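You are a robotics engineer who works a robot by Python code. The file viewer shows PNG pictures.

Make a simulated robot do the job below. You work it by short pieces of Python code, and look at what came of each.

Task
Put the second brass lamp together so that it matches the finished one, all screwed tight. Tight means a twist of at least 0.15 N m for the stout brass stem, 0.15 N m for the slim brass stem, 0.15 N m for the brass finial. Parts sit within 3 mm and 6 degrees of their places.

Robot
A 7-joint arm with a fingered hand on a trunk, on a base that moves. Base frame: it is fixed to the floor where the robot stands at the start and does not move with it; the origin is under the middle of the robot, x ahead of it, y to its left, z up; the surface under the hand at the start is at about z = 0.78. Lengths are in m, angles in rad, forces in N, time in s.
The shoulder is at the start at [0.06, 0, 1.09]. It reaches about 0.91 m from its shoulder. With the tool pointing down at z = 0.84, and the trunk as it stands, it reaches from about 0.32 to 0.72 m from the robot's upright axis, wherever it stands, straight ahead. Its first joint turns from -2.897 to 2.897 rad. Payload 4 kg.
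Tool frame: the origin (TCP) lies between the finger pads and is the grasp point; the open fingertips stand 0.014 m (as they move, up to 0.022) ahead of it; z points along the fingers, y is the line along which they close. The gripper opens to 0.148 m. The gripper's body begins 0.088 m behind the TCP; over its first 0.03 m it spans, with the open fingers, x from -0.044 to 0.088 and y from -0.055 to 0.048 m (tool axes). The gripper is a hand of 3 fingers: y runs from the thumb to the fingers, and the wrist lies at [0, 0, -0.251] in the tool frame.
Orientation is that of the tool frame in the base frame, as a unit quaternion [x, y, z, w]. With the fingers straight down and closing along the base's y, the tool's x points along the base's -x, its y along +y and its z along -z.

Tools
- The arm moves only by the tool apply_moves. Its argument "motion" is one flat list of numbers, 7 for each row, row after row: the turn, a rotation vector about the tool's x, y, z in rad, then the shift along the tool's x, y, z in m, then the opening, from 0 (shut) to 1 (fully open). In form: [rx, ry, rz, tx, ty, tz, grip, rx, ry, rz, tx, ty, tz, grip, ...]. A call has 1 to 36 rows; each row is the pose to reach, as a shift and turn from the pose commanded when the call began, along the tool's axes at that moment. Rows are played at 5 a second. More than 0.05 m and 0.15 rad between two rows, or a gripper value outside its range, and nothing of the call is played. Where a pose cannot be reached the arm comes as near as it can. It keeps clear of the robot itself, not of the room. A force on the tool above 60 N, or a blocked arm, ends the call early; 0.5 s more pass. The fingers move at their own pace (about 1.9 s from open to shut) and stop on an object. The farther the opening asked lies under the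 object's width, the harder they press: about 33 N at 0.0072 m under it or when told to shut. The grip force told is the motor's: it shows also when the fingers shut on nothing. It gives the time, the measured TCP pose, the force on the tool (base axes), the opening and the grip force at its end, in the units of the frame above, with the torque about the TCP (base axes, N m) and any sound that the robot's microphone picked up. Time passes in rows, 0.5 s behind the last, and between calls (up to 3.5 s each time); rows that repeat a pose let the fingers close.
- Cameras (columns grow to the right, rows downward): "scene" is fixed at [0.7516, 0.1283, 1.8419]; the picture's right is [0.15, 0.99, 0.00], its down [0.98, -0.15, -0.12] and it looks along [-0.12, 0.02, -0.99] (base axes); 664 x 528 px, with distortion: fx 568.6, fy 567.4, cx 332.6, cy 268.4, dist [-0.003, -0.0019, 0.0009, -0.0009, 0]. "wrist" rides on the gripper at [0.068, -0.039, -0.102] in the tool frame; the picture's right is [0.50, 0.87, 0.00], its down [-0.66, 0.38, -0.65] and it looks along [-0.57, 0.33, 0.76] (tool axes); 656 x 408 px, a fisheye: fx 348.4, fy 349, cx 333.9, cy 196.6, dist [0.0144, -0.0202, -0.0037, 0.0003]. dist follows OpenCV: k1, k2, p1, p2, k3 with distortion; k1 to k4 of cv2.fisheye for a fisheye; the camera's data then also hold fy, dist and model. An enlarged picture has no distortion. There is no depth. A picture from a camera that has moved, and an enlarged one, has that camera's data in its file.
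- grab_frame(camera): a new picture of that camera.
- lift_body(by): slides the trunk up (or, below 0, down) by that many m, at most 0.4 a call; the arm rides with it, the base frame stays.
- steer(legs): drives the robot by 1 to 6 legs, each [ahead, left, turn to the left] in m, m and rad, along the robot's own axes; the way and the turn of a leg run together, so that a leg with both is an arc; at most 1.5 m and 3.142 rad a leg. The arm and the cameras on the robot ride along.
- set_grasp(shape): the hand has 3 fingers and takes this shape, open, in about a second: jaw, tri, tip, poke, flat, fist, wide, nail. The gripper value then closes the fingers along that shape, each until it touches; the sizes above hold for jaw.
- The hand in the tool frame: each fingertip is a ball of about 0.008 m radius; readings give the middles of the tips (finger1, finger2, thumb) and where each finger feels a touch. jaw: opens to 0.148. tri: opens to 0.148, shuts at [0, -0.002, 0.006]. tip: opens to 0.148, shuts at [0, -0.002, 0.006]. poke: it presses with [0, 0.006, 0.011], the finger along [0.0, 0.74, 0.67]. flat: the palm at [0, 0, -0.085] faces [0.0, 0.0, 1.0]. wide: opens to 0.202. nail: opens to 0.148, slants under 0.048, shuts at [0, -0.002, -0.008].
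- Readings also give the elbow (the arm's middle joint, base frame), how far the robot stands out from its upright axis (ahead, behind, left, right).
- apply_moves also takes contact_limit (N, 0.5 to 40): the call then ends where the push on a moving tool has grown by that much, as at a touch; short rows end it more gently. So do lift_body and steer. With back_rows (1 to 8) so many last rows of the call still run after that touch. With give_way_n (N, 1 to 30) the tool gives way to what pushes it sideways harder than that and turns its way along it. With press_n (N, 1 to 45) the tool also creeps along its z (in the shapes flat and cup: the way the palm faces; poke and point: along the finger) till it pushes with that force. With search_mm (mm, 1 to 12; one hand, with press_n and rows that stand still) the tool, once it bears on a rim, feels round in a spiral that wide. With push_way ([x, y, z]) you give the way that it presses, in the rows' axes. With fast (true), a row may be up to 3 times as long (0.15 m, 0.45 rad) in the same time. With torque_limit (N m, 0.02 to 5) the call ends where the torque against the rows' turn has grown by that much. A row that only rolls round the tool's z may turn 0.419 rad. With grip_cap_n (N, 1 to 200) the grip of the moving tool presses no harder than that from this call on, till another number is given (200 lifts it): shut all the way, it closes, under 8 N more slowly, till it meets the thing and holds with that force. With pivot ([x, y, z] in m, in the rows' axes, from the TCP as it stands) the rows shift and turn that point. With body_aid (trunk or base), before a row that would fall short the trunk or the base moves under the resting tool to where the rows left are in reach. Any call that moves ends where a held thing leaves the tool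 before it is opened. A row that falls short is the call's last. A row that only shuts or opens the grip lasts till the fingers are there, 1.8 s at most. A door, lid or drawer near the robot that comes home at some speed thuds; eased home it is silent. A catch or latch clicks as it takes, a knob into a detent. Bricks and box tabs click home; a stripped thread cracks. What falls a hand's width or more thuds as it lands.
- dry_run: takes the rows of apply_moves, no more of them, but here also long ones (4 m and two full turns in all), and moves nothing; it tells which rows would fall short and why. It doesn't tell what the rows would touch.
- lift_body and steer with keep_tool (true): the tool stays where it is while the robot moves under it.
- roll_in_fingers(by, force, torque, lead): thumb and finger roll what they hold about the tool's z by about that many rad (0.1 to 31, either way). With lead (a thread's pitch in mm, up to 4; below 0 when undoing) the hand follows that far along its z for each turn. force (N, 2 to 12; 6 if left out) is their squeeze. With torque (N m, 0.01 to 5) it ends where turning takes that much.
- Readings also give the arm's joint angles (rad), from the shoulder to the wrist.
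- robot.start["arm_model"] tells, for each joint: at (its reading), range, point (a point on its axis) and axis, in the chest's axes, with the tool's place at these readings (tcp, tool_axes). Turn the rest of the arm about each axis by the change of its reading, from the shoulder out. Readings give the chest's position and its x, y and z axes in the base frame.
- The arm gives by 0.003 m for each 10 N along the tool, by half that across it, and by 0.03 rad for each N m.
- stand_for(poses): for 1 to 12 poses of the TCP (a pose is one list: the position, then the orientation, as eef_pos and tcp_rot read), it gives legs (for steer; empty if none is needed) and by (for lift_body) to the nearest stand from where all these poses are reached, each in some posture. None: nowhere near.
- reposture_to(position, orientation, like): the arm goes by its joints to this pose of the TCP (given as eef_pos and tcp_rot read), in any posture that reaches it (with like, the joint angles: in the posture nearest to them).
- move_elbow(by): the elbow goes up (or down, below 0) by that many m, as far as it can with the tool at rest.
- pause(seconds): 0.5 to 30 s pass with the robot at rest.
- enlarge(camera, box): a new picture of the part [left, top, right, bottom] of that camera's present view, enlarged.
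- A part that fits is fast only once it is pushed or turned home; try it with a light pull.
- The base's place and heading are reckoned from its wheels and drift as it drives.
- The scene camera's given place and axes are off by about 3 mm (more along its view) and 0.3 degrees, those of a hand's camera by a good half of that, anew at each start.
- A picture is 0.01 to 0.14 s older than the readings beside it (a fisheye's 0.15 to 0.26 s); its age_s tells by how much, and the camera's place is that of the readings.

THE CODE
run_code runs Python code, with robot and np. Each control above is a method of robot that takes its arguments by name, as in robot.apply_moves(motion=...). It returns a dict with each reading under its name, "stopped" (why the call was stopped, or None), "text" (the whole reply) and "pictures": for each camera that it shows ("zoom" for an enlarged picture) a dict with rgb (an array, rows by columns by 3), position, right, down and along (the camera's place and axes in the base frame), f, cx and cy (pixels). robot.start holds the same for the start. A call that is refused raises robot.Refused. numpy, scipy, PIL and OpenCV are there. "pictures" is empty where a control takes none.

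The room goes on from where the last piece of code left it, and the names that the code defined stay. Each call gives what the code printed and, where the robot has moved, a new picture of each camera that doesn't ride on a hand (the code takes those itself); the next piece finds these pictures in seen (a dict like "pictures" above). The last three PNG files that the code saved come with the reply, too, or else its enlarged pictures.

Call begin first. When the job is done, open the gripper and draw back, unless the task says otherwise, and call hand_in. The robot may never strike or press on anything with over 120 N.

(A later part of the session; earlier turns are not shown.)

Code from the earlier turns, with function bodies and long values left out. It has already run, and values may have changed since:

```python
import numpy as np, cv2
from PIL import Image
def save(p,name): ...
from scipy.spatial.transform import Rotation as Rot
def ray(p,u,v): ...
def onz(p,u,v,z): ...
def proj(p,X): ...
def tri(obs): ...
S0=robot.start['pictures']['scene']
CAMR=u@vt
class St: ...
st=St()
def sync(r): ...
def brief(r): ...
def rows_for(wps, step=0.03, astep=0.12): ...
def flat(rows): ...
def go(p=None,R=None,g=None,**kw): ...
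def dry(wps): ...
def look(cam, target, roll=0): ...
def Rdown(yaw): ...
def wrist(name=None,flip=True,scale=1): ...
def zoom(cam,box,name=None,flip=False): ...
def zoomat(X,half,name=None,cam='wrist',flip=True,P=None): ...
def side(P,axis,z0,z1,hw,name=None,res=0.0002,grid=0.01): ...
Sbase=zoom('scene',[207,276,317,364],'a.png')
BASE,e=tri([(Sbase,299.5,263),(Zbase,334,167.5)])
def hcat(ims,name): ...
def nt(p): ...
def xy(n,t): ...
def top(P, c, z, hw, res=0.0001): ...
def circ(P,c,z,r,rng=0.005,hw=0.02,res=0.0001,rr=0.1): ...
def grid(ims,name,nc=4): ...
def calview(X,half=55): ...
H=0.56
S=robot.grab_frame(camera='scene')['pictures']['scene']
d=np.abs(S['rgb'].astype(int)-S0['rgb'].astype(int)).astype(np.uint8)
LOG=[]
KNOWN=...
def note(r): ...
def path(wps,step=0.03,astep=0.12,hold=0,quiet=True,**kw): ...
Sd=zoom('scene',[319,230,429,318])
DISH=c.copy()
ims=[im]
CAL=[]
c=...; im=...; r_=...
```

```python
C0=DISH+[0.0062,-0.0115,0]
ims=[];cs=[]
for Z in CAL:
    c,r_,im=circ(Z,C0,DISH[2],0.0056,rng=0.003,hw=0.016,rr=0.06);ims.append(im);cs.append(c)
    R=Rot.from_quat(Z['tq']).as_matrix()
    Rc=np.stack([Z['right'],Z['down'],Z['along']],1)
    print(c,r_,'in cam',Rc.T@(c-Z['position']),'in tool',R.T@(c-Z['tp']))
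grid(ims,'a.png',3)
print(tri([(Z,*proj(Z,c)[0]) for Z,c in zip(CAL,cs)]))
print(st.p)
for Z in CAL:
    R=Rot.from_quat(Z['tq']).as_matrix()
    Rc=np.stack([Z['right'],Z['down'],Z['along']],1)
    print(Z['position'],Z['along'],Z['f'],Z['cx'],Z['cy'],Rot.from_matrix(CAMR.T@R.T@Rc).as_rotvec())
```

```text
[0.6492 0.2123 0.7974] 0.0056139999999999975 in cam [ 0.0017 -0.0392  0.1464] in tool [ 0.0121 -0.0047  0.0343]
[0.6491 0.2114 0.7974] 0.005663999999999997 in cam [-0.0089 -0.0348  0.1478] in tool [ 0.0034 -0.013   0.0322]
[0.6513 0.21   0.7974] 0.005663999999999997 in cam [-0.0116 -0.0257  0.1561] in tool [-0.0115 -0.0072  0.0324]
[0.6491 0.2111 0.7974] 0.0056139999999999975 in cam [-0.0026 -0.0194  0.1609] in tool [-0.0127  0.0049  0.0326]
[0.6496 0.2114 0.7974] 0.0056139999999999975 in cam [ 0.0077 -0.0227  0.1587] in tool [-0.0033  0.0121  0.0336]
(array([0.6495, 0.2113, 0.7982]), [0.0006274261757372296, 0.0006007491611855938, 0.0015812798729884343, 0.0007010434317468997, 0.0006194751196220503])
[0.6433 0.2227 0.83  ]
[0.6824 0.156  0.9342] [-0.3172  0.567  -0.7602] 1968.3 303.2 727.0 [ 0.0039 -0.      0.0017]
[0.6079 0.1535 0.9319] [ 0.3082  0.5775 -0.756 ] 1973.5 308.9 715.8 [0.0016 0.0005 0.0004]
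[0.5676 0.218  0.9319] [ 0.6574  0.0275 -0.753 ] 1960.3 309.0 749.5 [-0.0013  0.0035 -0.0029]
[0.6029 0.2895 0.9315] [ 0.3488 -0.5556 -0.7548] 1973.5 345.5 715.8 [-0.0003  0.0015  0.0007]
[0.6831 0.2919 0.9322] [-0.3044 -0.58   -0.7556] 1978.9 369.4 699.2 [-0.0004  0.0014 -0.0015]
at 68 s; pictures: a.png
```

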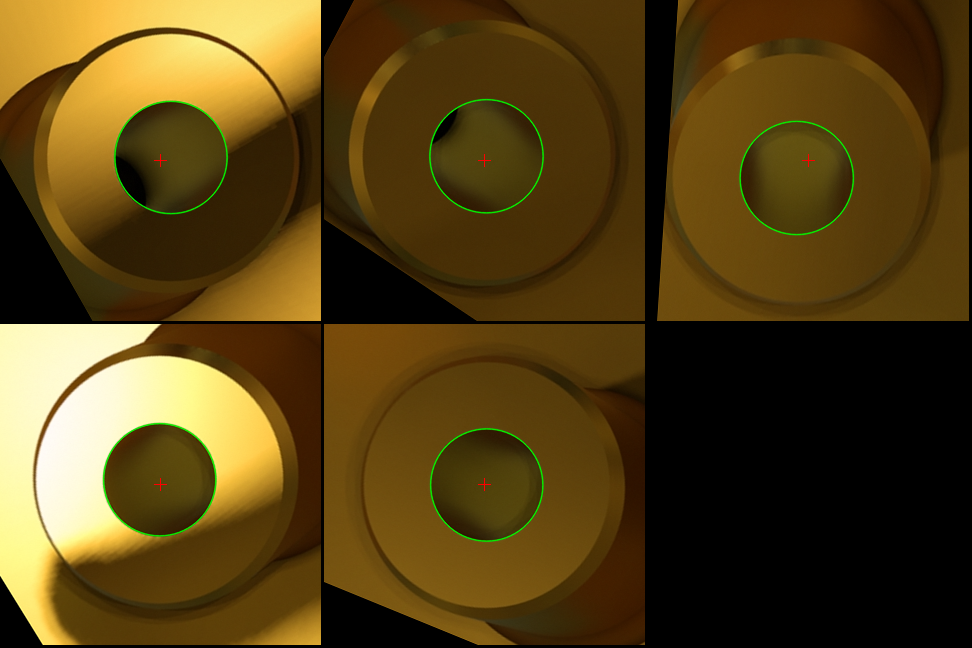

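```python
th=np.arcsin(0.6547)
rad=np.array([np.cos(-np.pi/6),np.sin(-np.pi/6),0]);zz=np.array([0,0,1.])
CAMR=np.stack([[0.5,np.sqrt(3)/2,0],-np.cos(th)*rad-np.sin(th)*zz,-np.sin(th)*rad+np.cos(th)*zz],1)
CAMP=np.array([0.0676,-0.039,-0.102])
def cmdcam(Z,p=None,R=None):
    p=Z['cp'] if p is None else p;R=Z['cR'] if R is None else R
    Q=dict(Z);Rc=R@CAMR;Q['position']=p+R@CAMP;Q['right'],Q['down'],Q['along']=Rc.T;return Q
for Z,c,yaw in zip(CAL,cs,[1.0,0,-1.05,-2.1,-3.14]):
    Z['cp']=st.p.copy();Z['cR']=Rdown(H+yaw);Z['uv']=proj(Z,c)[0]
    print(onz(cmdcam(Z),*Z['uv'],0.7974), Z['tp']-Z['cp'], Rot.from_matrix(Rot.from_quat(Z['tq']).as_matrix()@Z['cR'].T).as_rotvec())
print(tri([(cmdcam(Z),*Z['uv']) for Z in CAL]))
```

```text
[0.6481 0.2108 0.7974] [0.0011 0.0017 0.0017] [-0.     -0.0057  0.0051]
[0.6476 0.212  0.7974] [ 0.0016  0.0015 -0.0004] [-0.0008 -0.0044  0.0032]
[0.6483 0.2114 0.7974] [ 0.0011 -0.001  -0.0002] [ 0.0034 -0.0029  0.001 ]
[0.6479 0.2104 0.7974] [0.0003 0.001  0.    ] [ 0.     -0.0028  0.0031]
[0.6462 0.2115 0.7974] [0.0026 0.0007 0.001 ] [0.     0.     0.0022]
(array([0.6474, 0.2113, 0.7981]), [0.0010275296207382229, 0.00028655679335372103, 0.0003634528854625157, 0.00044118168343429176, 0.0012315774010309341])
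at 68 s; pictures: none, as the robot has not moved
```

```python
RES=[(Z['tp']-Z['cp'],Rot.from_matrix(Rot.from_quat(Z['tq']).as_matrix()@Z['cR'].T).as_rotvec()) for Z in CAL]
def resid(r=None):
    r=r or st.last
    RES.append((np.array(r['eef_pos'])-st.p,Rot.from_matrix(Rot.from_quat(r['tcp_rot']).as_matrix()@st.R.T).as_rotvec()))
def trim():
    dp=np.mean([a for a,b in RES],0);dr=np.mean([b for a,b in RES],0)
    st.p=st.p+dp;st.R=Rot.from_rotvec(dr).as_matrix()@st.R;print('trim',len(RES),dp,dr);RES.clear()
trim()
def view(X,half=55):
    r=robot.pause(seconds=0.5); note(r); resid(r)
    Z=dict(zoomat(X,half,flip=False)); Z['tp']=np.array(r['eef_pos']);Z['tq']=np.array(r['tcp_rot']);Z['cp']=st.p.copy();Z['cR']=st.R.copy()
    return Z
DISH2=np.array([0.6490,0.2117,0.798])
B=BASE+[0.006,-0.0115,0]
go([st.p[0],st.p[1],0.95],Rdown(H-3.14))
go([B[0],B[1],0.95])
VB=[]
for yaw in [-3.14,-1.57,0,1.0]:
    go([B[0],B[1],0.885],Rdown(H+yaw),astep=0.14)
    VB.append(view(B+[0,0,-0.012],70)); print(st.last['eef_pos'],st.last['joint angles'])
ims=[]
for Z in VB:
    Q=cmdcam(Z)
    c,r_,im=circ(Q,B,0.8535,0.0039,rng=0.006,hw=0.015,rr=0.12);ims.append(im);print(c,r_)
    c,r_,im=circ(Q,B,0.8235,0.018,rng=0.006,hw=0.03,res=0.0002,rr=0.05);ims.append(im);print('   ',c,r_)
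grid(ims,'a.png',4)
```

```text
trim 5 [0.0013 0.0008 0.0004] [ 0.0005 -0.0032  0.0029]
[0.703, -0.0106, 0.8858] [0.379, 0.693, -0.159, 1.621, 0.136, 0.838, 0.981]
[0.707, -0.0093, 0.8848] [0.63, 0.707, 0.199, 1.606, -0.178, 0.846, -0.361]
[0.7055, -0.0101, 0.8844] [0.888, 0.777, 0.578, 1.609, -0.513, 0.909, -1.688]
[0.7053, -0.0101, 0.8856] [1.019, 0.853, 0.785, 1.604, -0.691, 0.986, -2.573]
[ 0.7034 -0.0059  0.8535] 0.004032000000000001
    [ 0.7035 -0.0056  0.8235] 0.01839999999999999
[ 0.7005 -0.007   0.8535] 0.004082000000000001
    [ 0.7002 -0.0067  0.8235] 0.01839999999999999
[ 0.7008 -0.0139  0.8535] 0.0034820000000000003
    [ 0.7016 -0.0059  0.8235] 0.01849999999999999
[ 0.7017 -0.0044  0.8535] 0.004032000000000001
    [ 0.702  -0.0048  0.8235] 0.01839999999999999
at 82 s; pictures: scene, a.png
```

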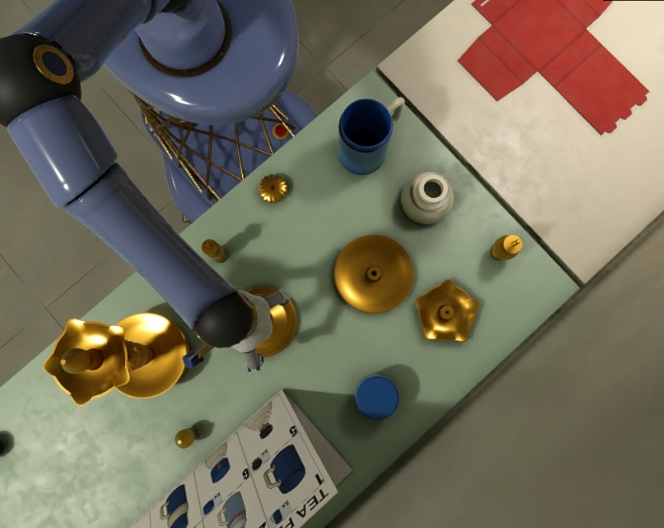

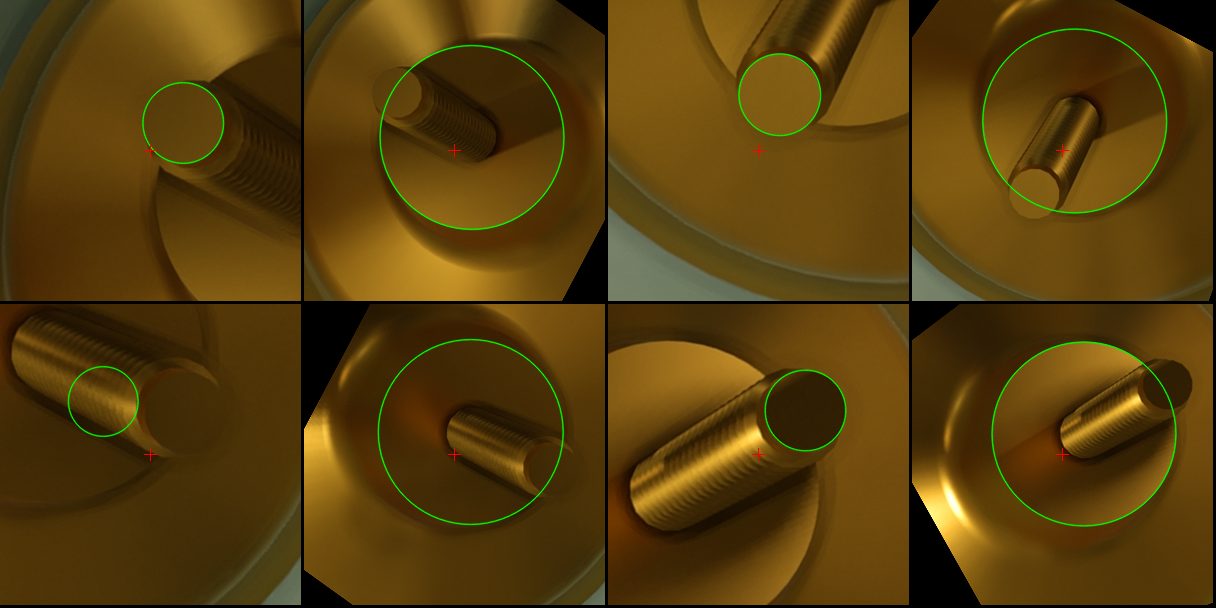

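```python
for Z in VB:
    c,r_,im=circ(Z,B+[-0.004,0.003,0],0.8235,0.0184,rng=0.005,hw=0.03,res=0.0002,rr=0.02);print(c)
STUD0=np.array([0.7018,-0.0058,0.854])
go([B[0],B[1],0.95],Rdown(H-0.5))
go([DISH2[0],DISH2[1],0.95],g=0.36)
go([DISH2[0],DISH2[1],0.815])
Z=view(DISH2,70);c,r_,im=circ(cmdcam(Z),DISH2,0.798,0.0056,rng=0.004,hw=0.02,rr=0.05);print(c,r_,st.last['eef_pos'],st.last['fingertips'])
grid([im],'a.png');wrist('b.png',scale=2)
```

```text
[ 0.7006 -0.0078  0.8235]
[ 0.7017 -0.0077  0.8235]
[ 0.7022 -0.0071  0.8235]
[ 0.7018 -0.006   0.8235]
[0.65   0.2126 0.798 ] 0.005669999999999998 [0.649, 0.2121, 0.8146] [[0.0287, 0.0169, 0.0047], [-0.0302, 0.0166, 0.0042], [0.0004, -0.0346, 0.0053]]
at 89 s; pictures: scene, a.png, b.png
```

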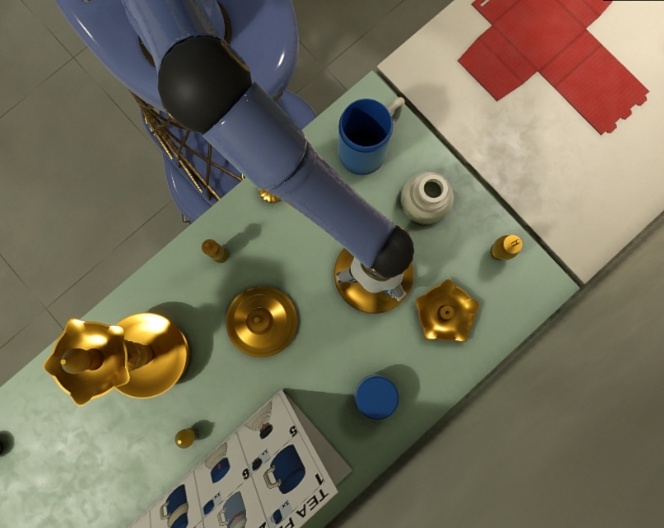

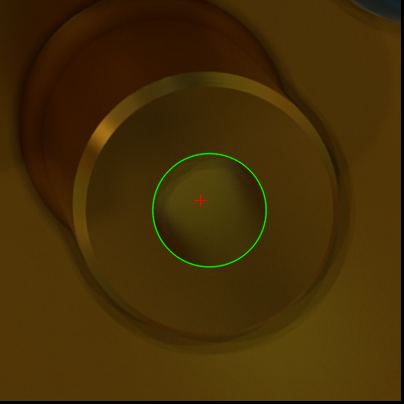

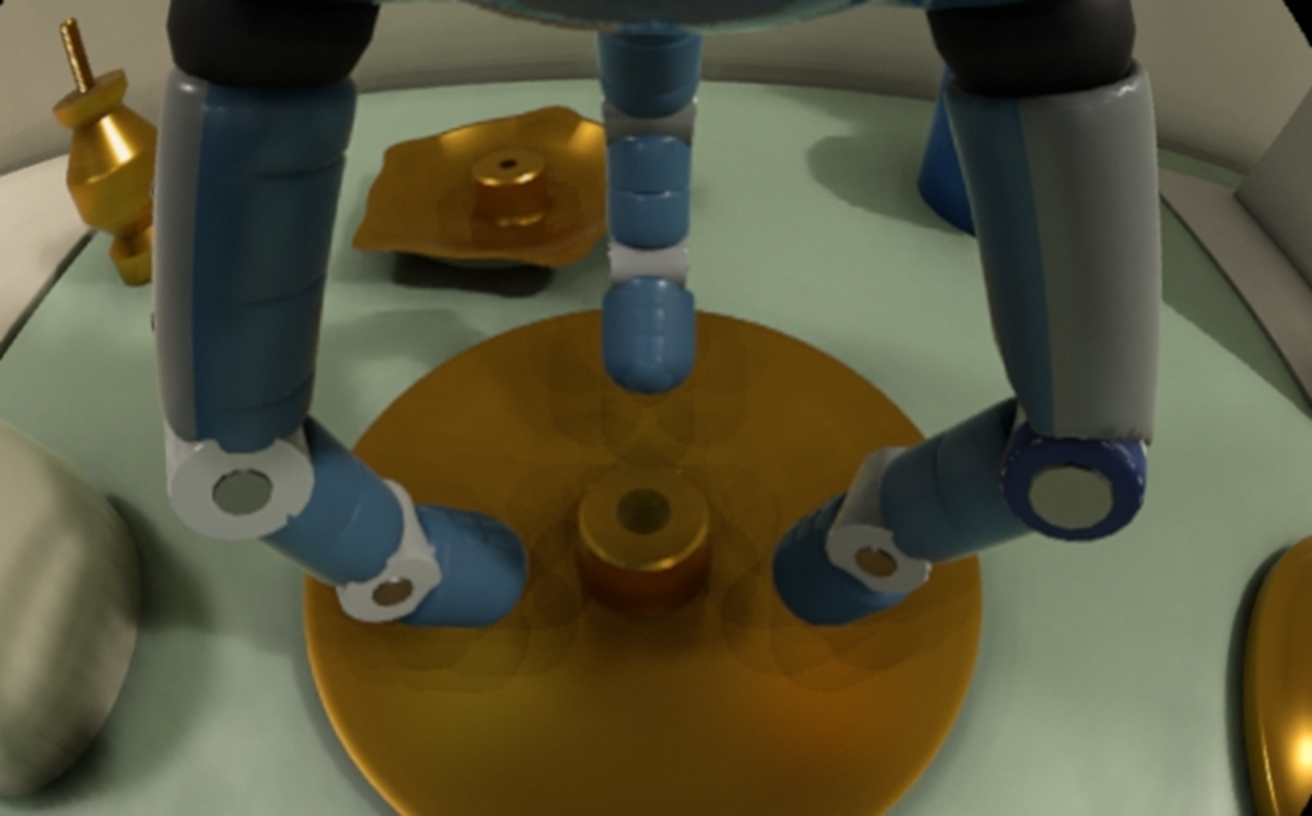

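```python
r=go([0.6497,0.2123,0.7985],g=0.28,step=0.005,contact_limit=4,quiet=False)
r=go(g=0.0,hold=2,grip_cap_n=25);print(r['text'])
Z=view(DISH2,70);c,r_,im=circ(cmdcam(Z),DISH2,0.798,0.0056,rng=0.004,hw=0.02,rr=0.05);print(c,r_,st.R.T@(c-st.p))
grid([im],'a.png');wrist('b.png',scale=2)
```

```text
time_s: 90.3 | stopped: None | eef_pos: [0.6491, 0.2119, 0.7983] | tcp_rot: [-0.028, 1.0, -0.001, 0.001] | force: [-0.1, 0.0, 0.2] | torque: [0.0, 0.0, -0.03] | grip_width: 0.0424 | grasp_force: 0.0 | joint angles: [0.335, 0.935, 0.426, 1.566, -0.51, 0.752, -0.752]
!! 92.6 None ['touch: [[0.011, 0.0071, 0.0066], [-0.0111, 0.007, 0.005], [-0.0001, -0.0113, 0.0053]]']
time_s: 92.6
eef_pos: [0.6478, 0.2104, 0.7986]
tcp_rot: [-0.028, 1.0, -0.001, 0.0]
force: [-0.6, 0.0, 0.4]
mean force: [-0.49, -0.21, 0.21]
torque: [0.01, 0.02, -0.01]
grip_width: 0.0199
grasp_force: 22.6
shape: jaw
fingertips: [[0.0153, 0.0085, 0.0061], [-0.016, 0.0079, 0.0051], [-0.0002, -0.0166, 0.0044]]
touch: [[0.011, 0.0071, 0.0066], [-0.0111, 0.007, 0.005], [-0.0001, -0.0113, 0.0053]]
joint angles: [0.335, 0.937, 0.426, 1.566, -0.51, 0.752, -0.752]
elbow: [0.4784, 0.0345, 1.2631]
joints allow a turn about the tool's z of: [4.712, -2.618]
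trunk travel left (down, up): [-0.525, 0.065]
robot x, y, heading: [0.1484, -0.0766, 0.561]
stands out: [0.638, 0.338, 0.332, 0.324]
chest position: [0.1474, -0.0758, 1.09]
chest axes: [[0.8473, 0.5311, -0.0002], [-0.5311, 0.8473, 0.0], [0.0001, 0.0001, 1.0]]
!! 93.1 None ['touch: [[0.0116, 0.0066, 0.0062], [-0.0114, 0.0073, 0.0049], [0.0001, -0.0107, 0.0051]]']
[0.6513 0.2137 0.798 ] 0.005669999999999998 [-0.0017  0.0013  0.0005]
at 93 s; pictures: scene, a.png, b.png
```

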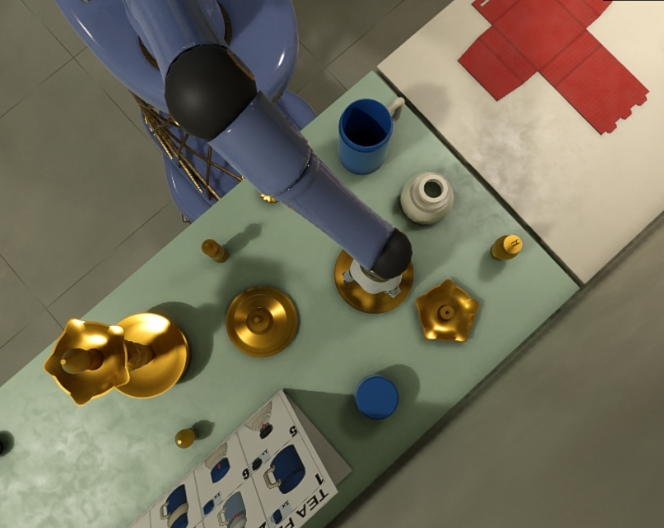

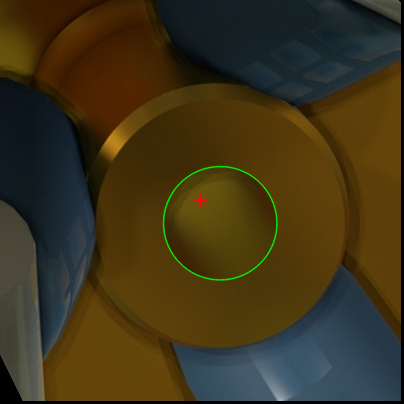

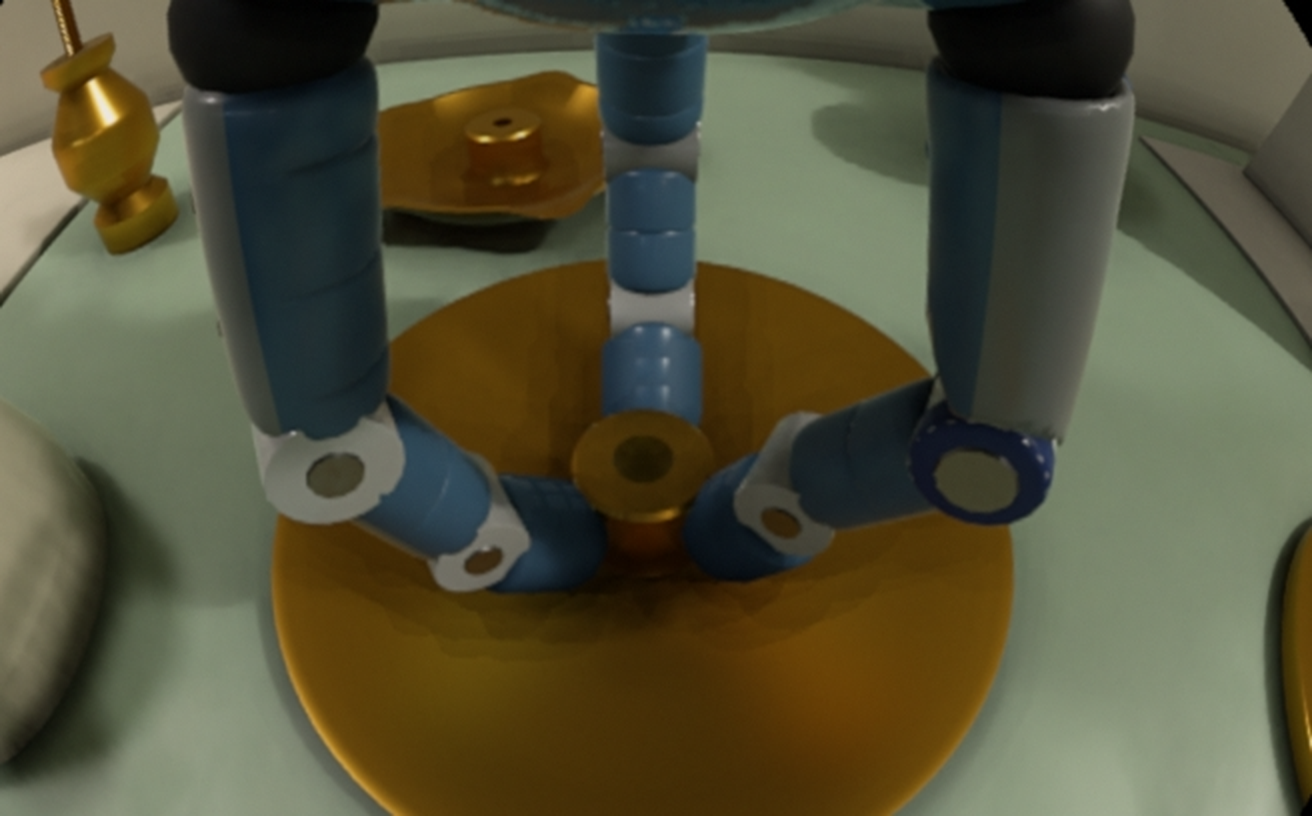

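```python
KNOWN.add('touch')
go(st.p+[0,0,0.02],step=0.006)
r=robot.pause(seconds=1);note(r);print(r['mean force'],r['touch'])
go([st.p[0],st.p[1],0.91],step=0.015)
def held(z,r,rng=0.004,hw=0.02,half=70,rr=0.05,c0=(0,0)):
    # circle on a held part, in a plane at tool z; returns tool xy
    X=st.p+st.R@np.array([c0[0],c0[1],z]);Z=view(X,half)
    Q=cmdcam(Z,np.zeros(3),Rdown(0))
    c,r_,im=circ(Q,[-c0[0],c0[1]],-z,r,rng=rng,hw=hw,rr=rr)
    return np.array([-c[0],c[1],z]),r_,im
c,r_,im=held(0.0005,0.0056);print(c,r_)
go([STUD0[0],STUD0[1],0.91],step=0.02)
r=robot.pause(seconds=1);note(r);print(r['mean force'],r['touch'],r['eef_pos'])
grid([im],'a.png');wrist('b.png',scale=2)
```

```text
[0.05, -0.32, -4.65] [[0.011, 0.0086, 0.0056], [-0.0115, 0.0082, 0.0043], [-0.0002, -0.0096, 0.0048]]
[-0.0014  0.0024  0.0005] 0.005619999999999998
[-0.13, -0.03, -4.48] [[0.0111, 0.0076, 0.0064], [-0.0108, 0.0077, 0.0051], [0.0002, -0.0101, 0.0053]] [0.6997, -0.0046, 0.9125]
at 102 s; pictures: scene, a.png, b.png
```

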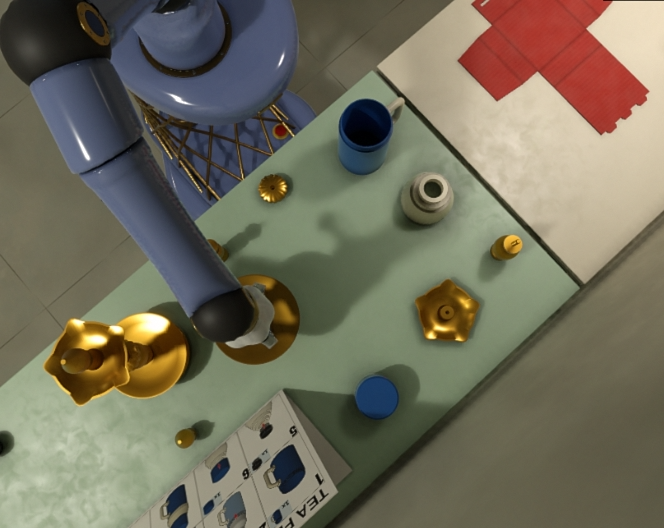

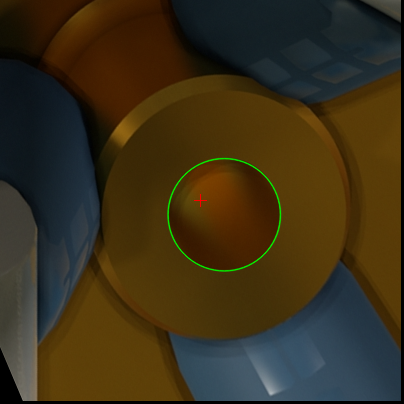

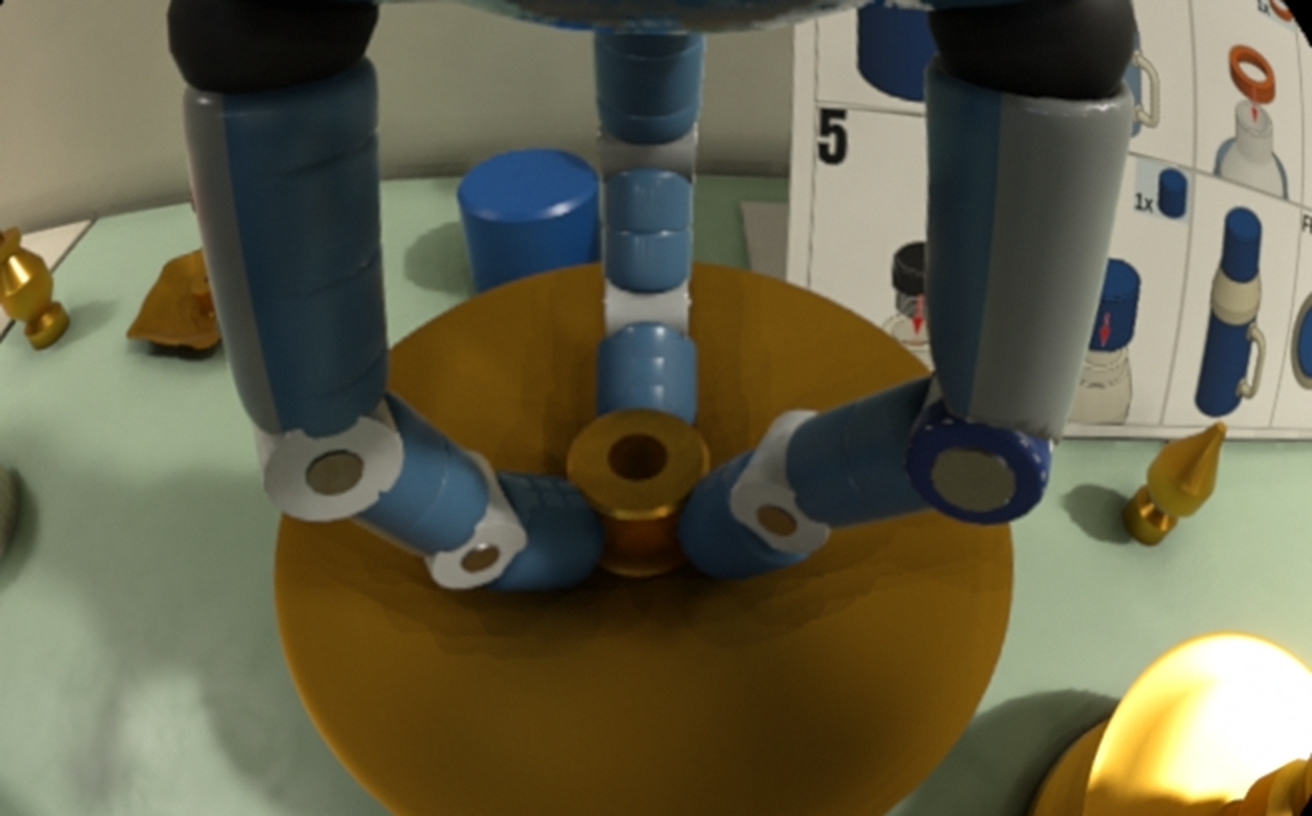

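```python
cb,rb,imb=circ(Sbase,BASE,0.7815,0.0665,rng=0.003,hw=0.085,res=0.0003,rr=0.03);print('base rim',cb,rb)
cb2,rb,_=circ(Sbase,BASE,0.8235,0.0182,rng=0.002,hw=0.03,res=0.0001,rr=0.03);print('base top',cb2,rb,BASE)
go([0.7014,-0.0078,0.880],step=0.01)
r=robot.pause(seconds=1);note(r);print(r['mean force'],r['touch'],r['eef_pos'])
Sd=zoom('scene',[195,265,325,368])
c,r_,im=circ(Sd,BASE,0.869,0.0752,rng=0.006,hw=0.085,res=0.0003,rr=0.02);print('dish rim',c,r_)
grid([imb,im],'a.png')
```

```text
base rim [0.6993 0.0027 0.7815] 0.06645499999999997
base top [0.6993 0.003  0.8235] 0.018104000000000012 [0.7001 0.0024 0.8535]
[0.35, 0.01, -4.7] [[0.0115, 0.0079, 0.0062], [-0.0115, 0.0085, 0.0046], [-0.0005, -0.0102, 0.0046]] [0.7011, -0.0083, 0.8794]
dish rim [0.7    0.0031 0.869 ] 0.07444599999999998
at 104 s; pictures: scene, a.png
```

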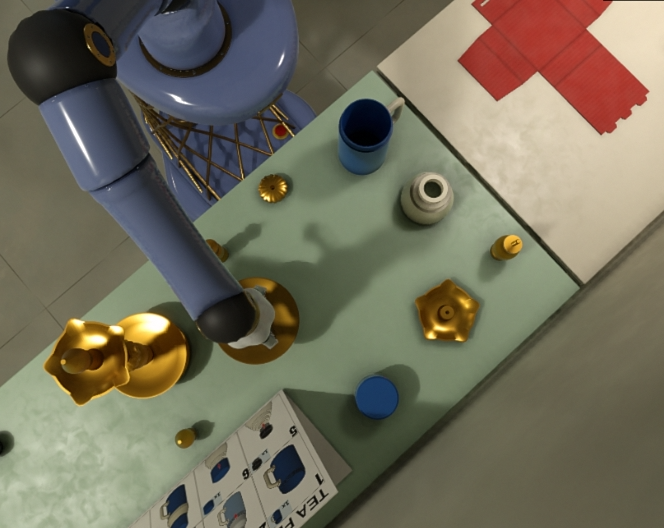

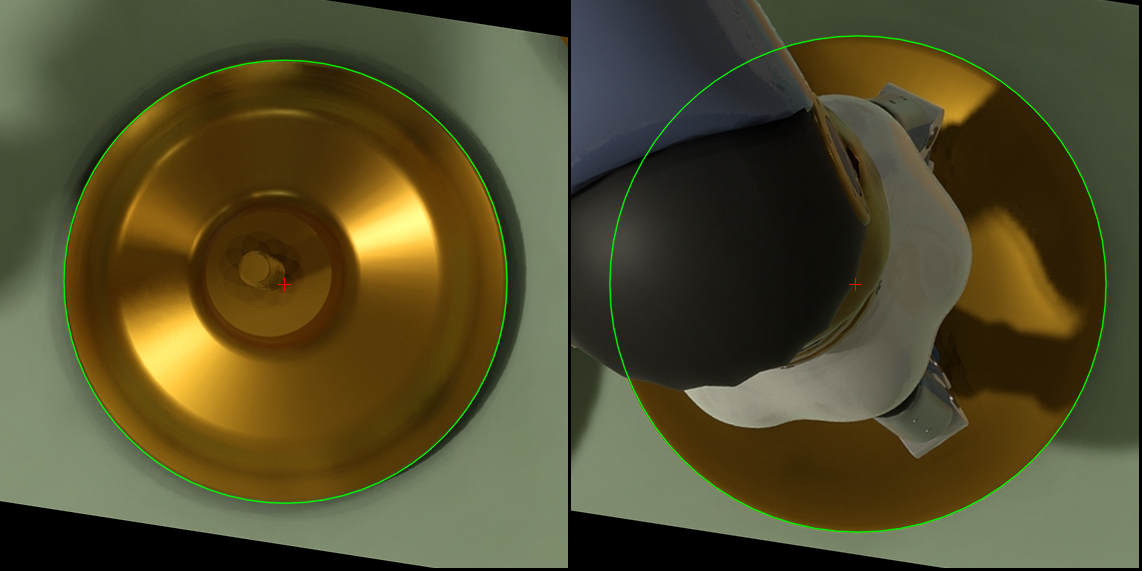

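```python
P0=np.array([0.7010,-0.0079])
r=go([*P0,0.841],step=0.002,contact_limit=5,quiet=False)
print(r['text'])
wrist('b.png',scale=2)
```

```text
!! 108.4 stopped in row 20: the force on the tool changed by as much as was asked; the commanded pose now lies on the row's line, as far along as the tool got ["stopped in row 20: the force on the tool changed by as much as was asked; the commanded pose now lies on the row's line, as far along as the tool got"]
resync 0.0034029399054347803
time_s: 108.4 | stopped: stopped in row 20: the force on the tool changed by as much as was asked; the commanded pose now lies on the row's line, as far along as the tool got | eef_pos: [0.7011, -0.008, 0.8444] | tcp_rot: [-0.028, 1.0, -0.001, 0.0] | force: [-0.3, -0.5, -2.6] | torque: [0.03, 0.03, 0.01] | grip_width: 0.0192 | grasp_force: 24.8 | joint angles: [0.806, 0.81, 0.45, 1.639, -0.456, 0.798, -1.223]
time_s: 108.4
eef_pos: [0.7011, -0.008, 0.8444]
tcp_rot: [-0.028, 1.0, -0.001, 0.0]
force: [-0.3, -0.5, -2.6]
torque: [0.03, 0.03, 0.01]
grip_width: 0.0192
grasp_force: 24.8
shape: jaw
fingertips: [[0.0157, 0.0088, 0.0065], [-0.0162, 0.0095, 0.0049], [0.0, -0.0154, 0.005]]
touch: [[0.0107, 0.0079, 0.0063], [-0.0104, 0.0081, 0.005], [0.0003, -0.0113, 0.0051]]
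joint angles: [0.806, 0.81, 0.45, 1.639, -0.456, 0.798, -1.223]
elbow: [0.46, -0.0956, 1.3003]
joints allow a turn about the tool's z of: [5.236, -2.094]
trunk travel left (down, up): [-0.525, 0.065]
robot x, y, heading: [0.1484, -0.0766, 0.561]
stands out: [0.566, 0.338, 0.332, 0.324]
chest position: [0.147, -0.0761, 1.0893]
chest axes: [[0.8472, 0.5312, -0.0003], [-0.5312, 0.8472, 0.0001], [0.0003, 0.0, 1.0]]
stopped in row 20: the force on the tool changed by as much as was asked; the commanded pose now lies on the row's line, as far along as the tool got
at 108 s; pictures: scene, b.png
```

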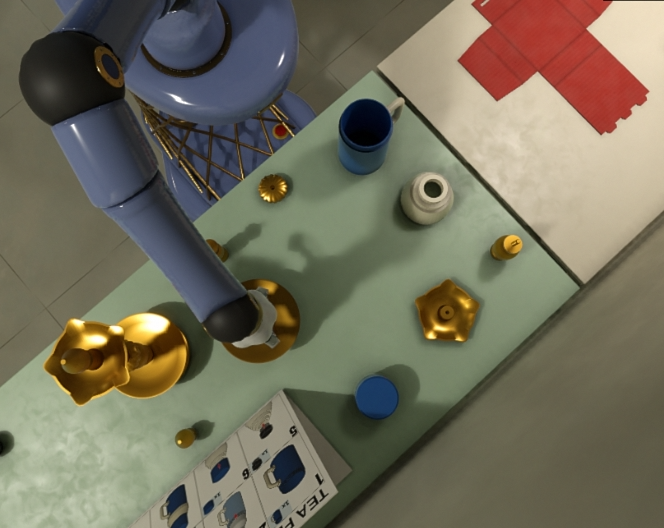

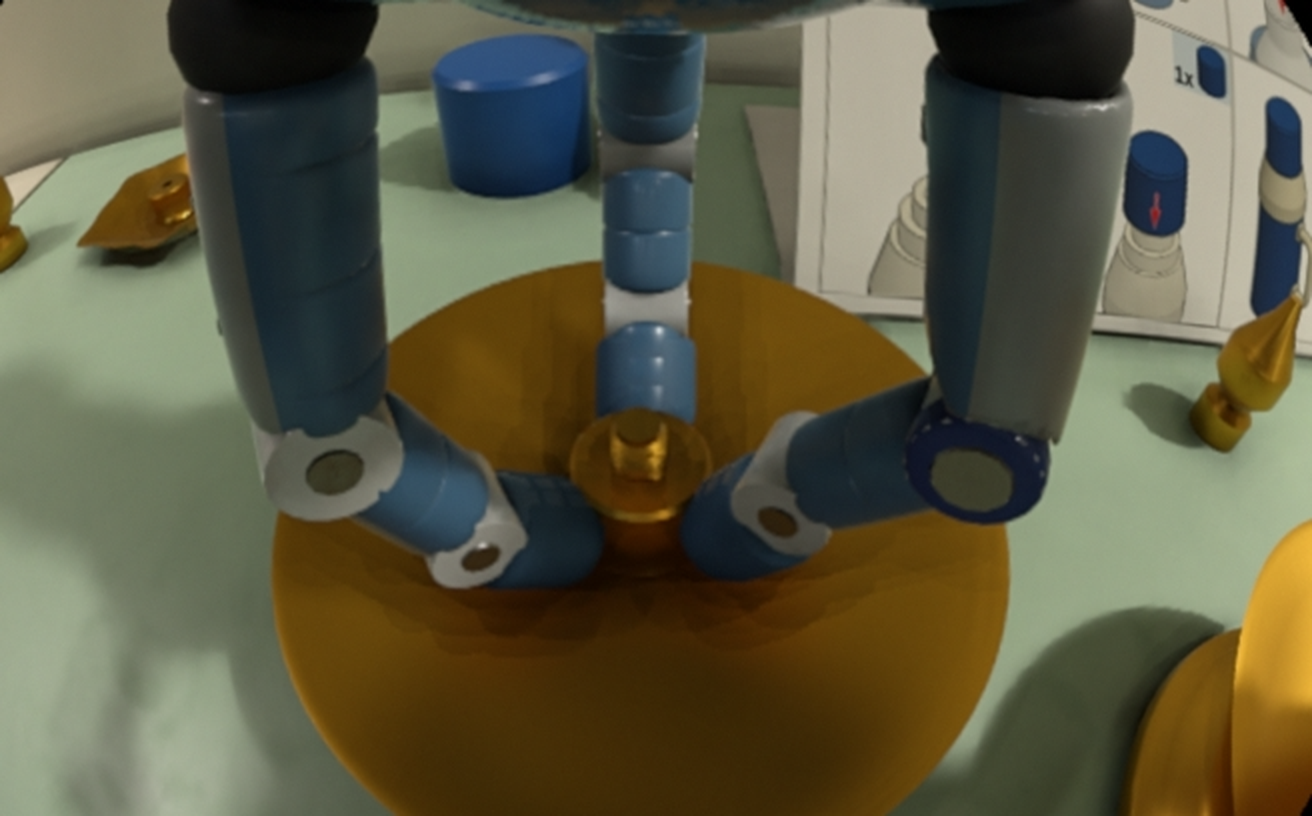

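```python
RES.clear()
go(st.p+[0,0,-0.0006],hold=2,quiet=False)
go(g=0.36,hold=2,quiet=False);resid()
go(st.p+[0,0,0.04],step=0.01);resid()
go([st.p[0],st.p[1],0.97],Rdown(H),g=0.6);resid()
def q(R): return [float(x) for x in Rot.from_matrix(R).as_quat()]
print(robot.stand_for(poses=[[0.646,0.452,0.828]+q(Rdown(H)),[0.744,0.33,0.798]+q(Rdown(H)),[0.646,0.452,0.92]+q(Rdown(H))])['text'])
dry([([0.646,0.452,0.97],None,None),([0.646,0.452,0.828],None,None)])
dry([([0.744,0.33,0.97],None,None),([0.744,0.33,0.798],None,None)])
dry([([0.457,0.052,0.97],None,None),([0.457,0.052,0.795],None,None)])
wrist('b.png',scale=2)
```

```text
time_s: 109.1 | stopped: None | eef_pos: [0.7007, -0.0082, 0.8457] | tcp_rot: [-0.028, 1.0, -0.001, 0.0] | force: [0.3, -1.9, -2.4] | torque: [0.04, -0.01, 0.0] | grip_width: 0.0192 | grasp_force: 24.6 | joint angles: [0.805, 0.81, 0.45, 1.642, -0.457, 0.796, -1.22]
time_s: 110.9 | stopped: None | eef_pos: [0.7007, -0.0081, 0.8454] | tcp_rot: [-0.028, 1.0, -0.001, 0.001] | force: [-0.3, 0.4, -0.2] | torque: [-0.01, 0.02, 0.0] | grip_width: 0.0535 | grasp_force: 0.0 | joint angles: [0.805, 0.81, 0.449, 1.641, -0.457, 0.796, -1.22]
legs: [[0.15, -0.075, 0.0], [0.0, 0.0, 0.262]]
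by: 0.0
would fall short: row 4, 5 (row 4: the arm is stretched; short by 0.025 m and 0.0 rad; no clear posture reaches the last pose from here; it does with the base 0.1 m ahead and 0.0 to the left; it does with the tool turned by [0.262, -0.052, 0.0] rad about the base axes; with body_aid the robot looks for a place from which the rows are in reach)
fingertips at the last pose, as now bent (base frame): [[0.592, 0.449, 0.823], [0.668, 0.497, 0.823], [0.672, 0.407, 0.823]]
would fall short: row 3 (row 3: the arm is stretched; short by 0.011 m and 0.0 rad; another posture of the arm reaches the last pose; with body_aid the robot looks for a place from which the rows are in reach)
fingertips at the last pose, as now bent (base frame): [[0.69, 0.327, 0.793], [0.766, 0.375, 0.793], [0.77, 0.285, 0.792]]
every row is in reach
fingertips at the last pose, as now bent (base frame): [[0.404, 0.049, 0.789], [0.48, 0.097, 0.789], [0.484, 0.007, 0.789]]
at 113 s; pictures: scene, b.png
```

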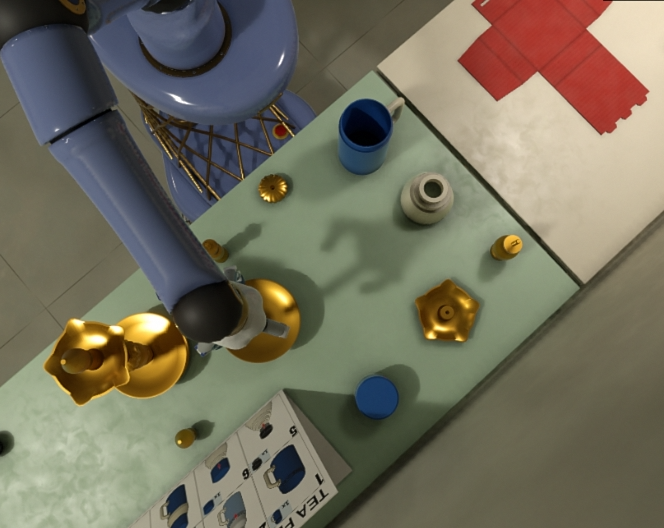

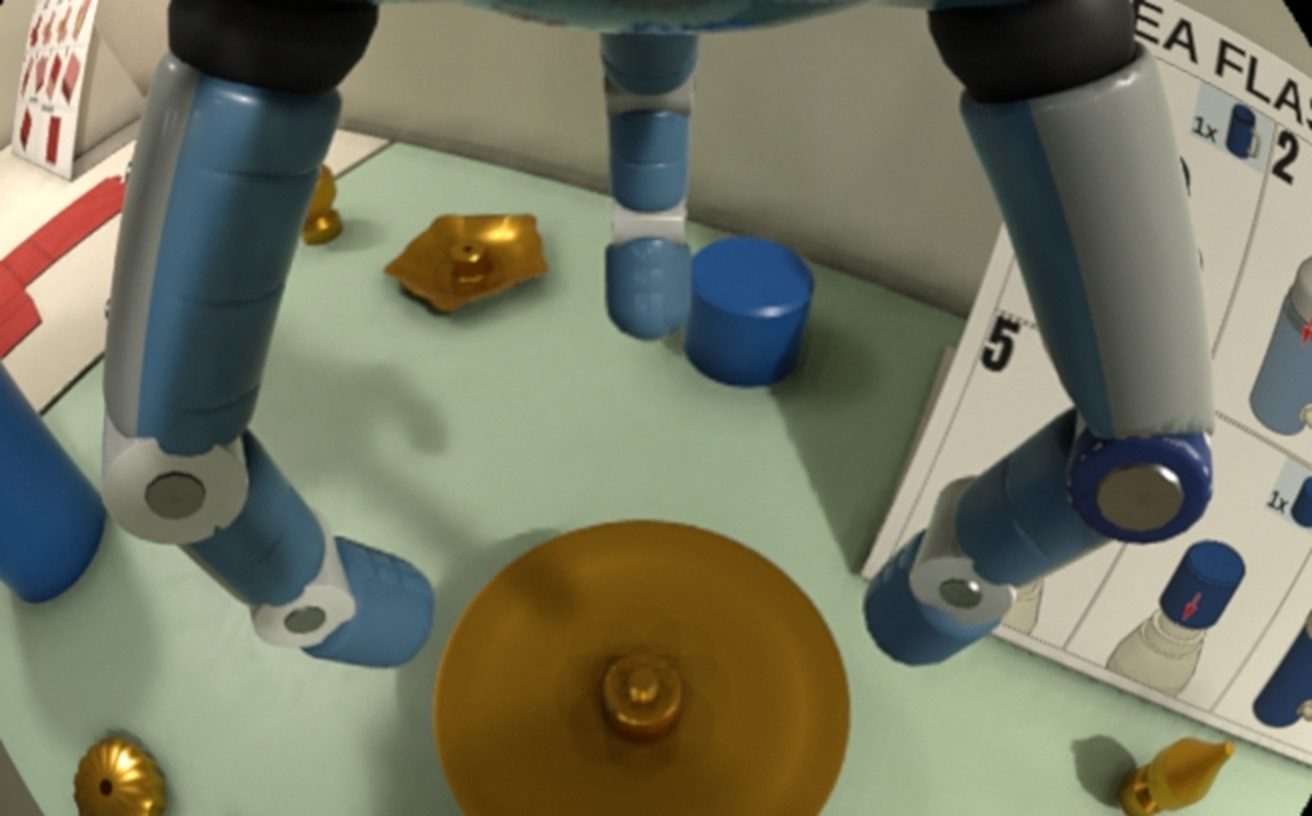

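```python
go([0.62,0.12,1.0])
r=robot.steer(legs=[[0,0.04,0],[0.026,0,0]],contact_limit=10); note(r); sync(r); RES.clear(); brief(r)
print(r['robot x, y, heading'],nt(r['robot x, y, heading']),r['stands out'])
dry([([0.646,0.452,0.93],None,None),([0.646,0.452,0.828],None,None)])
dry([([0.744,0.33,0.9],None,None),([0.744,0.33,0.798],None,None)])
dry([([0.457,0.052,0.9],None,None),([0.457,0.052,0.795],None,None)])
zoom('scene',[150,30,400,230],'a.png')
```

```text
time_s: 117.2 | stopped: None | eef_pos: [0.619, 0.1637, 1.0009] | tcp_rot: [-0.277, 0.961, 0.0, 0.0] | force: [1.2, 0.0, -0.2] | torque: [0.04, 0.02, -0.01] | grip_width: 0.0881 | grasp_force: 0.0 | joint angles: [0.752, 0.456, 0.721, 1.754, -0.34, 1.059, -1.487]
[0.1479, -0.0283, 0.56] [-0.2543 -0.1032] [0.575, 0.327, 0.332, 0.312]
every row is in reach
fingertips at the last pose, as now bent (base frame): [[0.593, 0.45, 0.822], [0.67, 0.497, 0.822], [0.673, 0.407, 0.822]]
every row is in reach
fingertips at the last pose, as now bent (base frame): [[0.691, 0.328, 0.792], [0.768, 0.376, 0.792], [0.771, 0.286, 0.792]]
every row is in reach
fingertips at the last pose, as now bent (base frame): [[0.405, 0.049, 0.789], [0.481, 0.097, 0.789], [0.484, 0.007, 0.789]]
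at 117 s; pictures: scene, a.png
```

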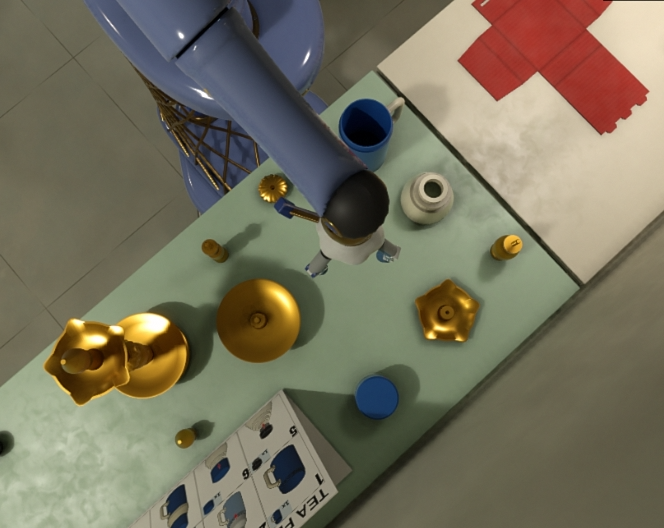

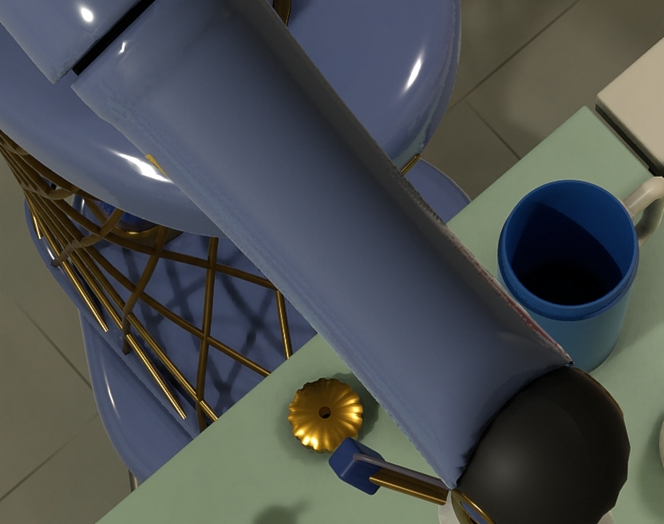

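```python
B=STUD0.copy()
go([B[0],B[1],0.96],Rdown(H-2.6))
VB=[]
for yaw in [-2.6,-1.3,0.0,0.8]:
    go([B[0],B[1],0.885],Rdown(H+yaw),astep=0.14)
    VB.append(view(B+[0,0,-0.005],70)); print(st.last['eef_pos'],st.last['joint angles'])
ims=[]
for Z in VB:
    Q=cmdcam(Z)
    c,r_,im=circ(Q,B,0.854,0.00405,rng=0.005,hw=0.015,rr=0.03);ims.append(im);print(c,r_,onz(Z,*proj(Q,c)[0],0.854))
    c,r_,im=circ(Q,B,0.8445,0.0122,rng=0.005,hw=0.02,res=0.0001,rr=0.04);ims.append(im);print('   ',c,r_)
grid(ims,'a.png',4)
print(RES)
```

```text
[0.7021, -0.005, 0.8845] [0.618, 0.684, 0.059, 1.63, -0.044, 0.833, 0.485]
[0.7021, -0.0049, 0.8847] [0.84, 0.712, 0.372, 1.634, -0.319, 0.853, -0.611]
[0.7012, -0.0055, 0.885] [1.038, 0.792, 0.67, 1.628, -0.585, 0.93, -1.723]
[0.7012, -0.0067, 0.8849] [1.131, 0.859, 0.824, 1.63, -0.73, 0.99, -2.431]
[ 0.7004 -0.0095  0.854 ] 0.004078499999999999 [ 0.7014 -0.0074  0.854 ]
    [ 0.7005 -0.0085  0.8445] 0.012261999999999997
[ 0.7005 -0.0091  0.854 ] 0.004028499999999999 [ 0.7016 -0.0095  0.854 ]
    [ 0.7001 -0.0082  0.8445] 0.012161999999999997
[ 0.701  -0.0076  0.854 ] 0.004028499999999999 [ 0.7017 -0.0076  0.854 ]
    [ 0.7009 -0.0069  0.8445] 0.012361999999999996
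[ 0.7011 -0.0063  0.854 ] 0.004078499999999999 [ 0.7023 -0.0069  0.854 ]
    [ 0.7012 -0.0059  0.8445] 0.012261999999999997
[(array([ 0.0003,  0.0008, -0.0005]), array([ 0.0045,  0.0004, -0.0005])), (array([ 0.0003,  0.0009, -0.0003]), array([-0.0014, -0.0037,  0.0016])), (array([-0.0006,  0.0003,  0.    ]), array([0.    , 0.    , 0.0013])), (array([-0.0006, -0.0009, -0.0001]), array([-0.0025,  0.0031,  0.0026]))]
at 131 s; pictures: scene, a.png
```

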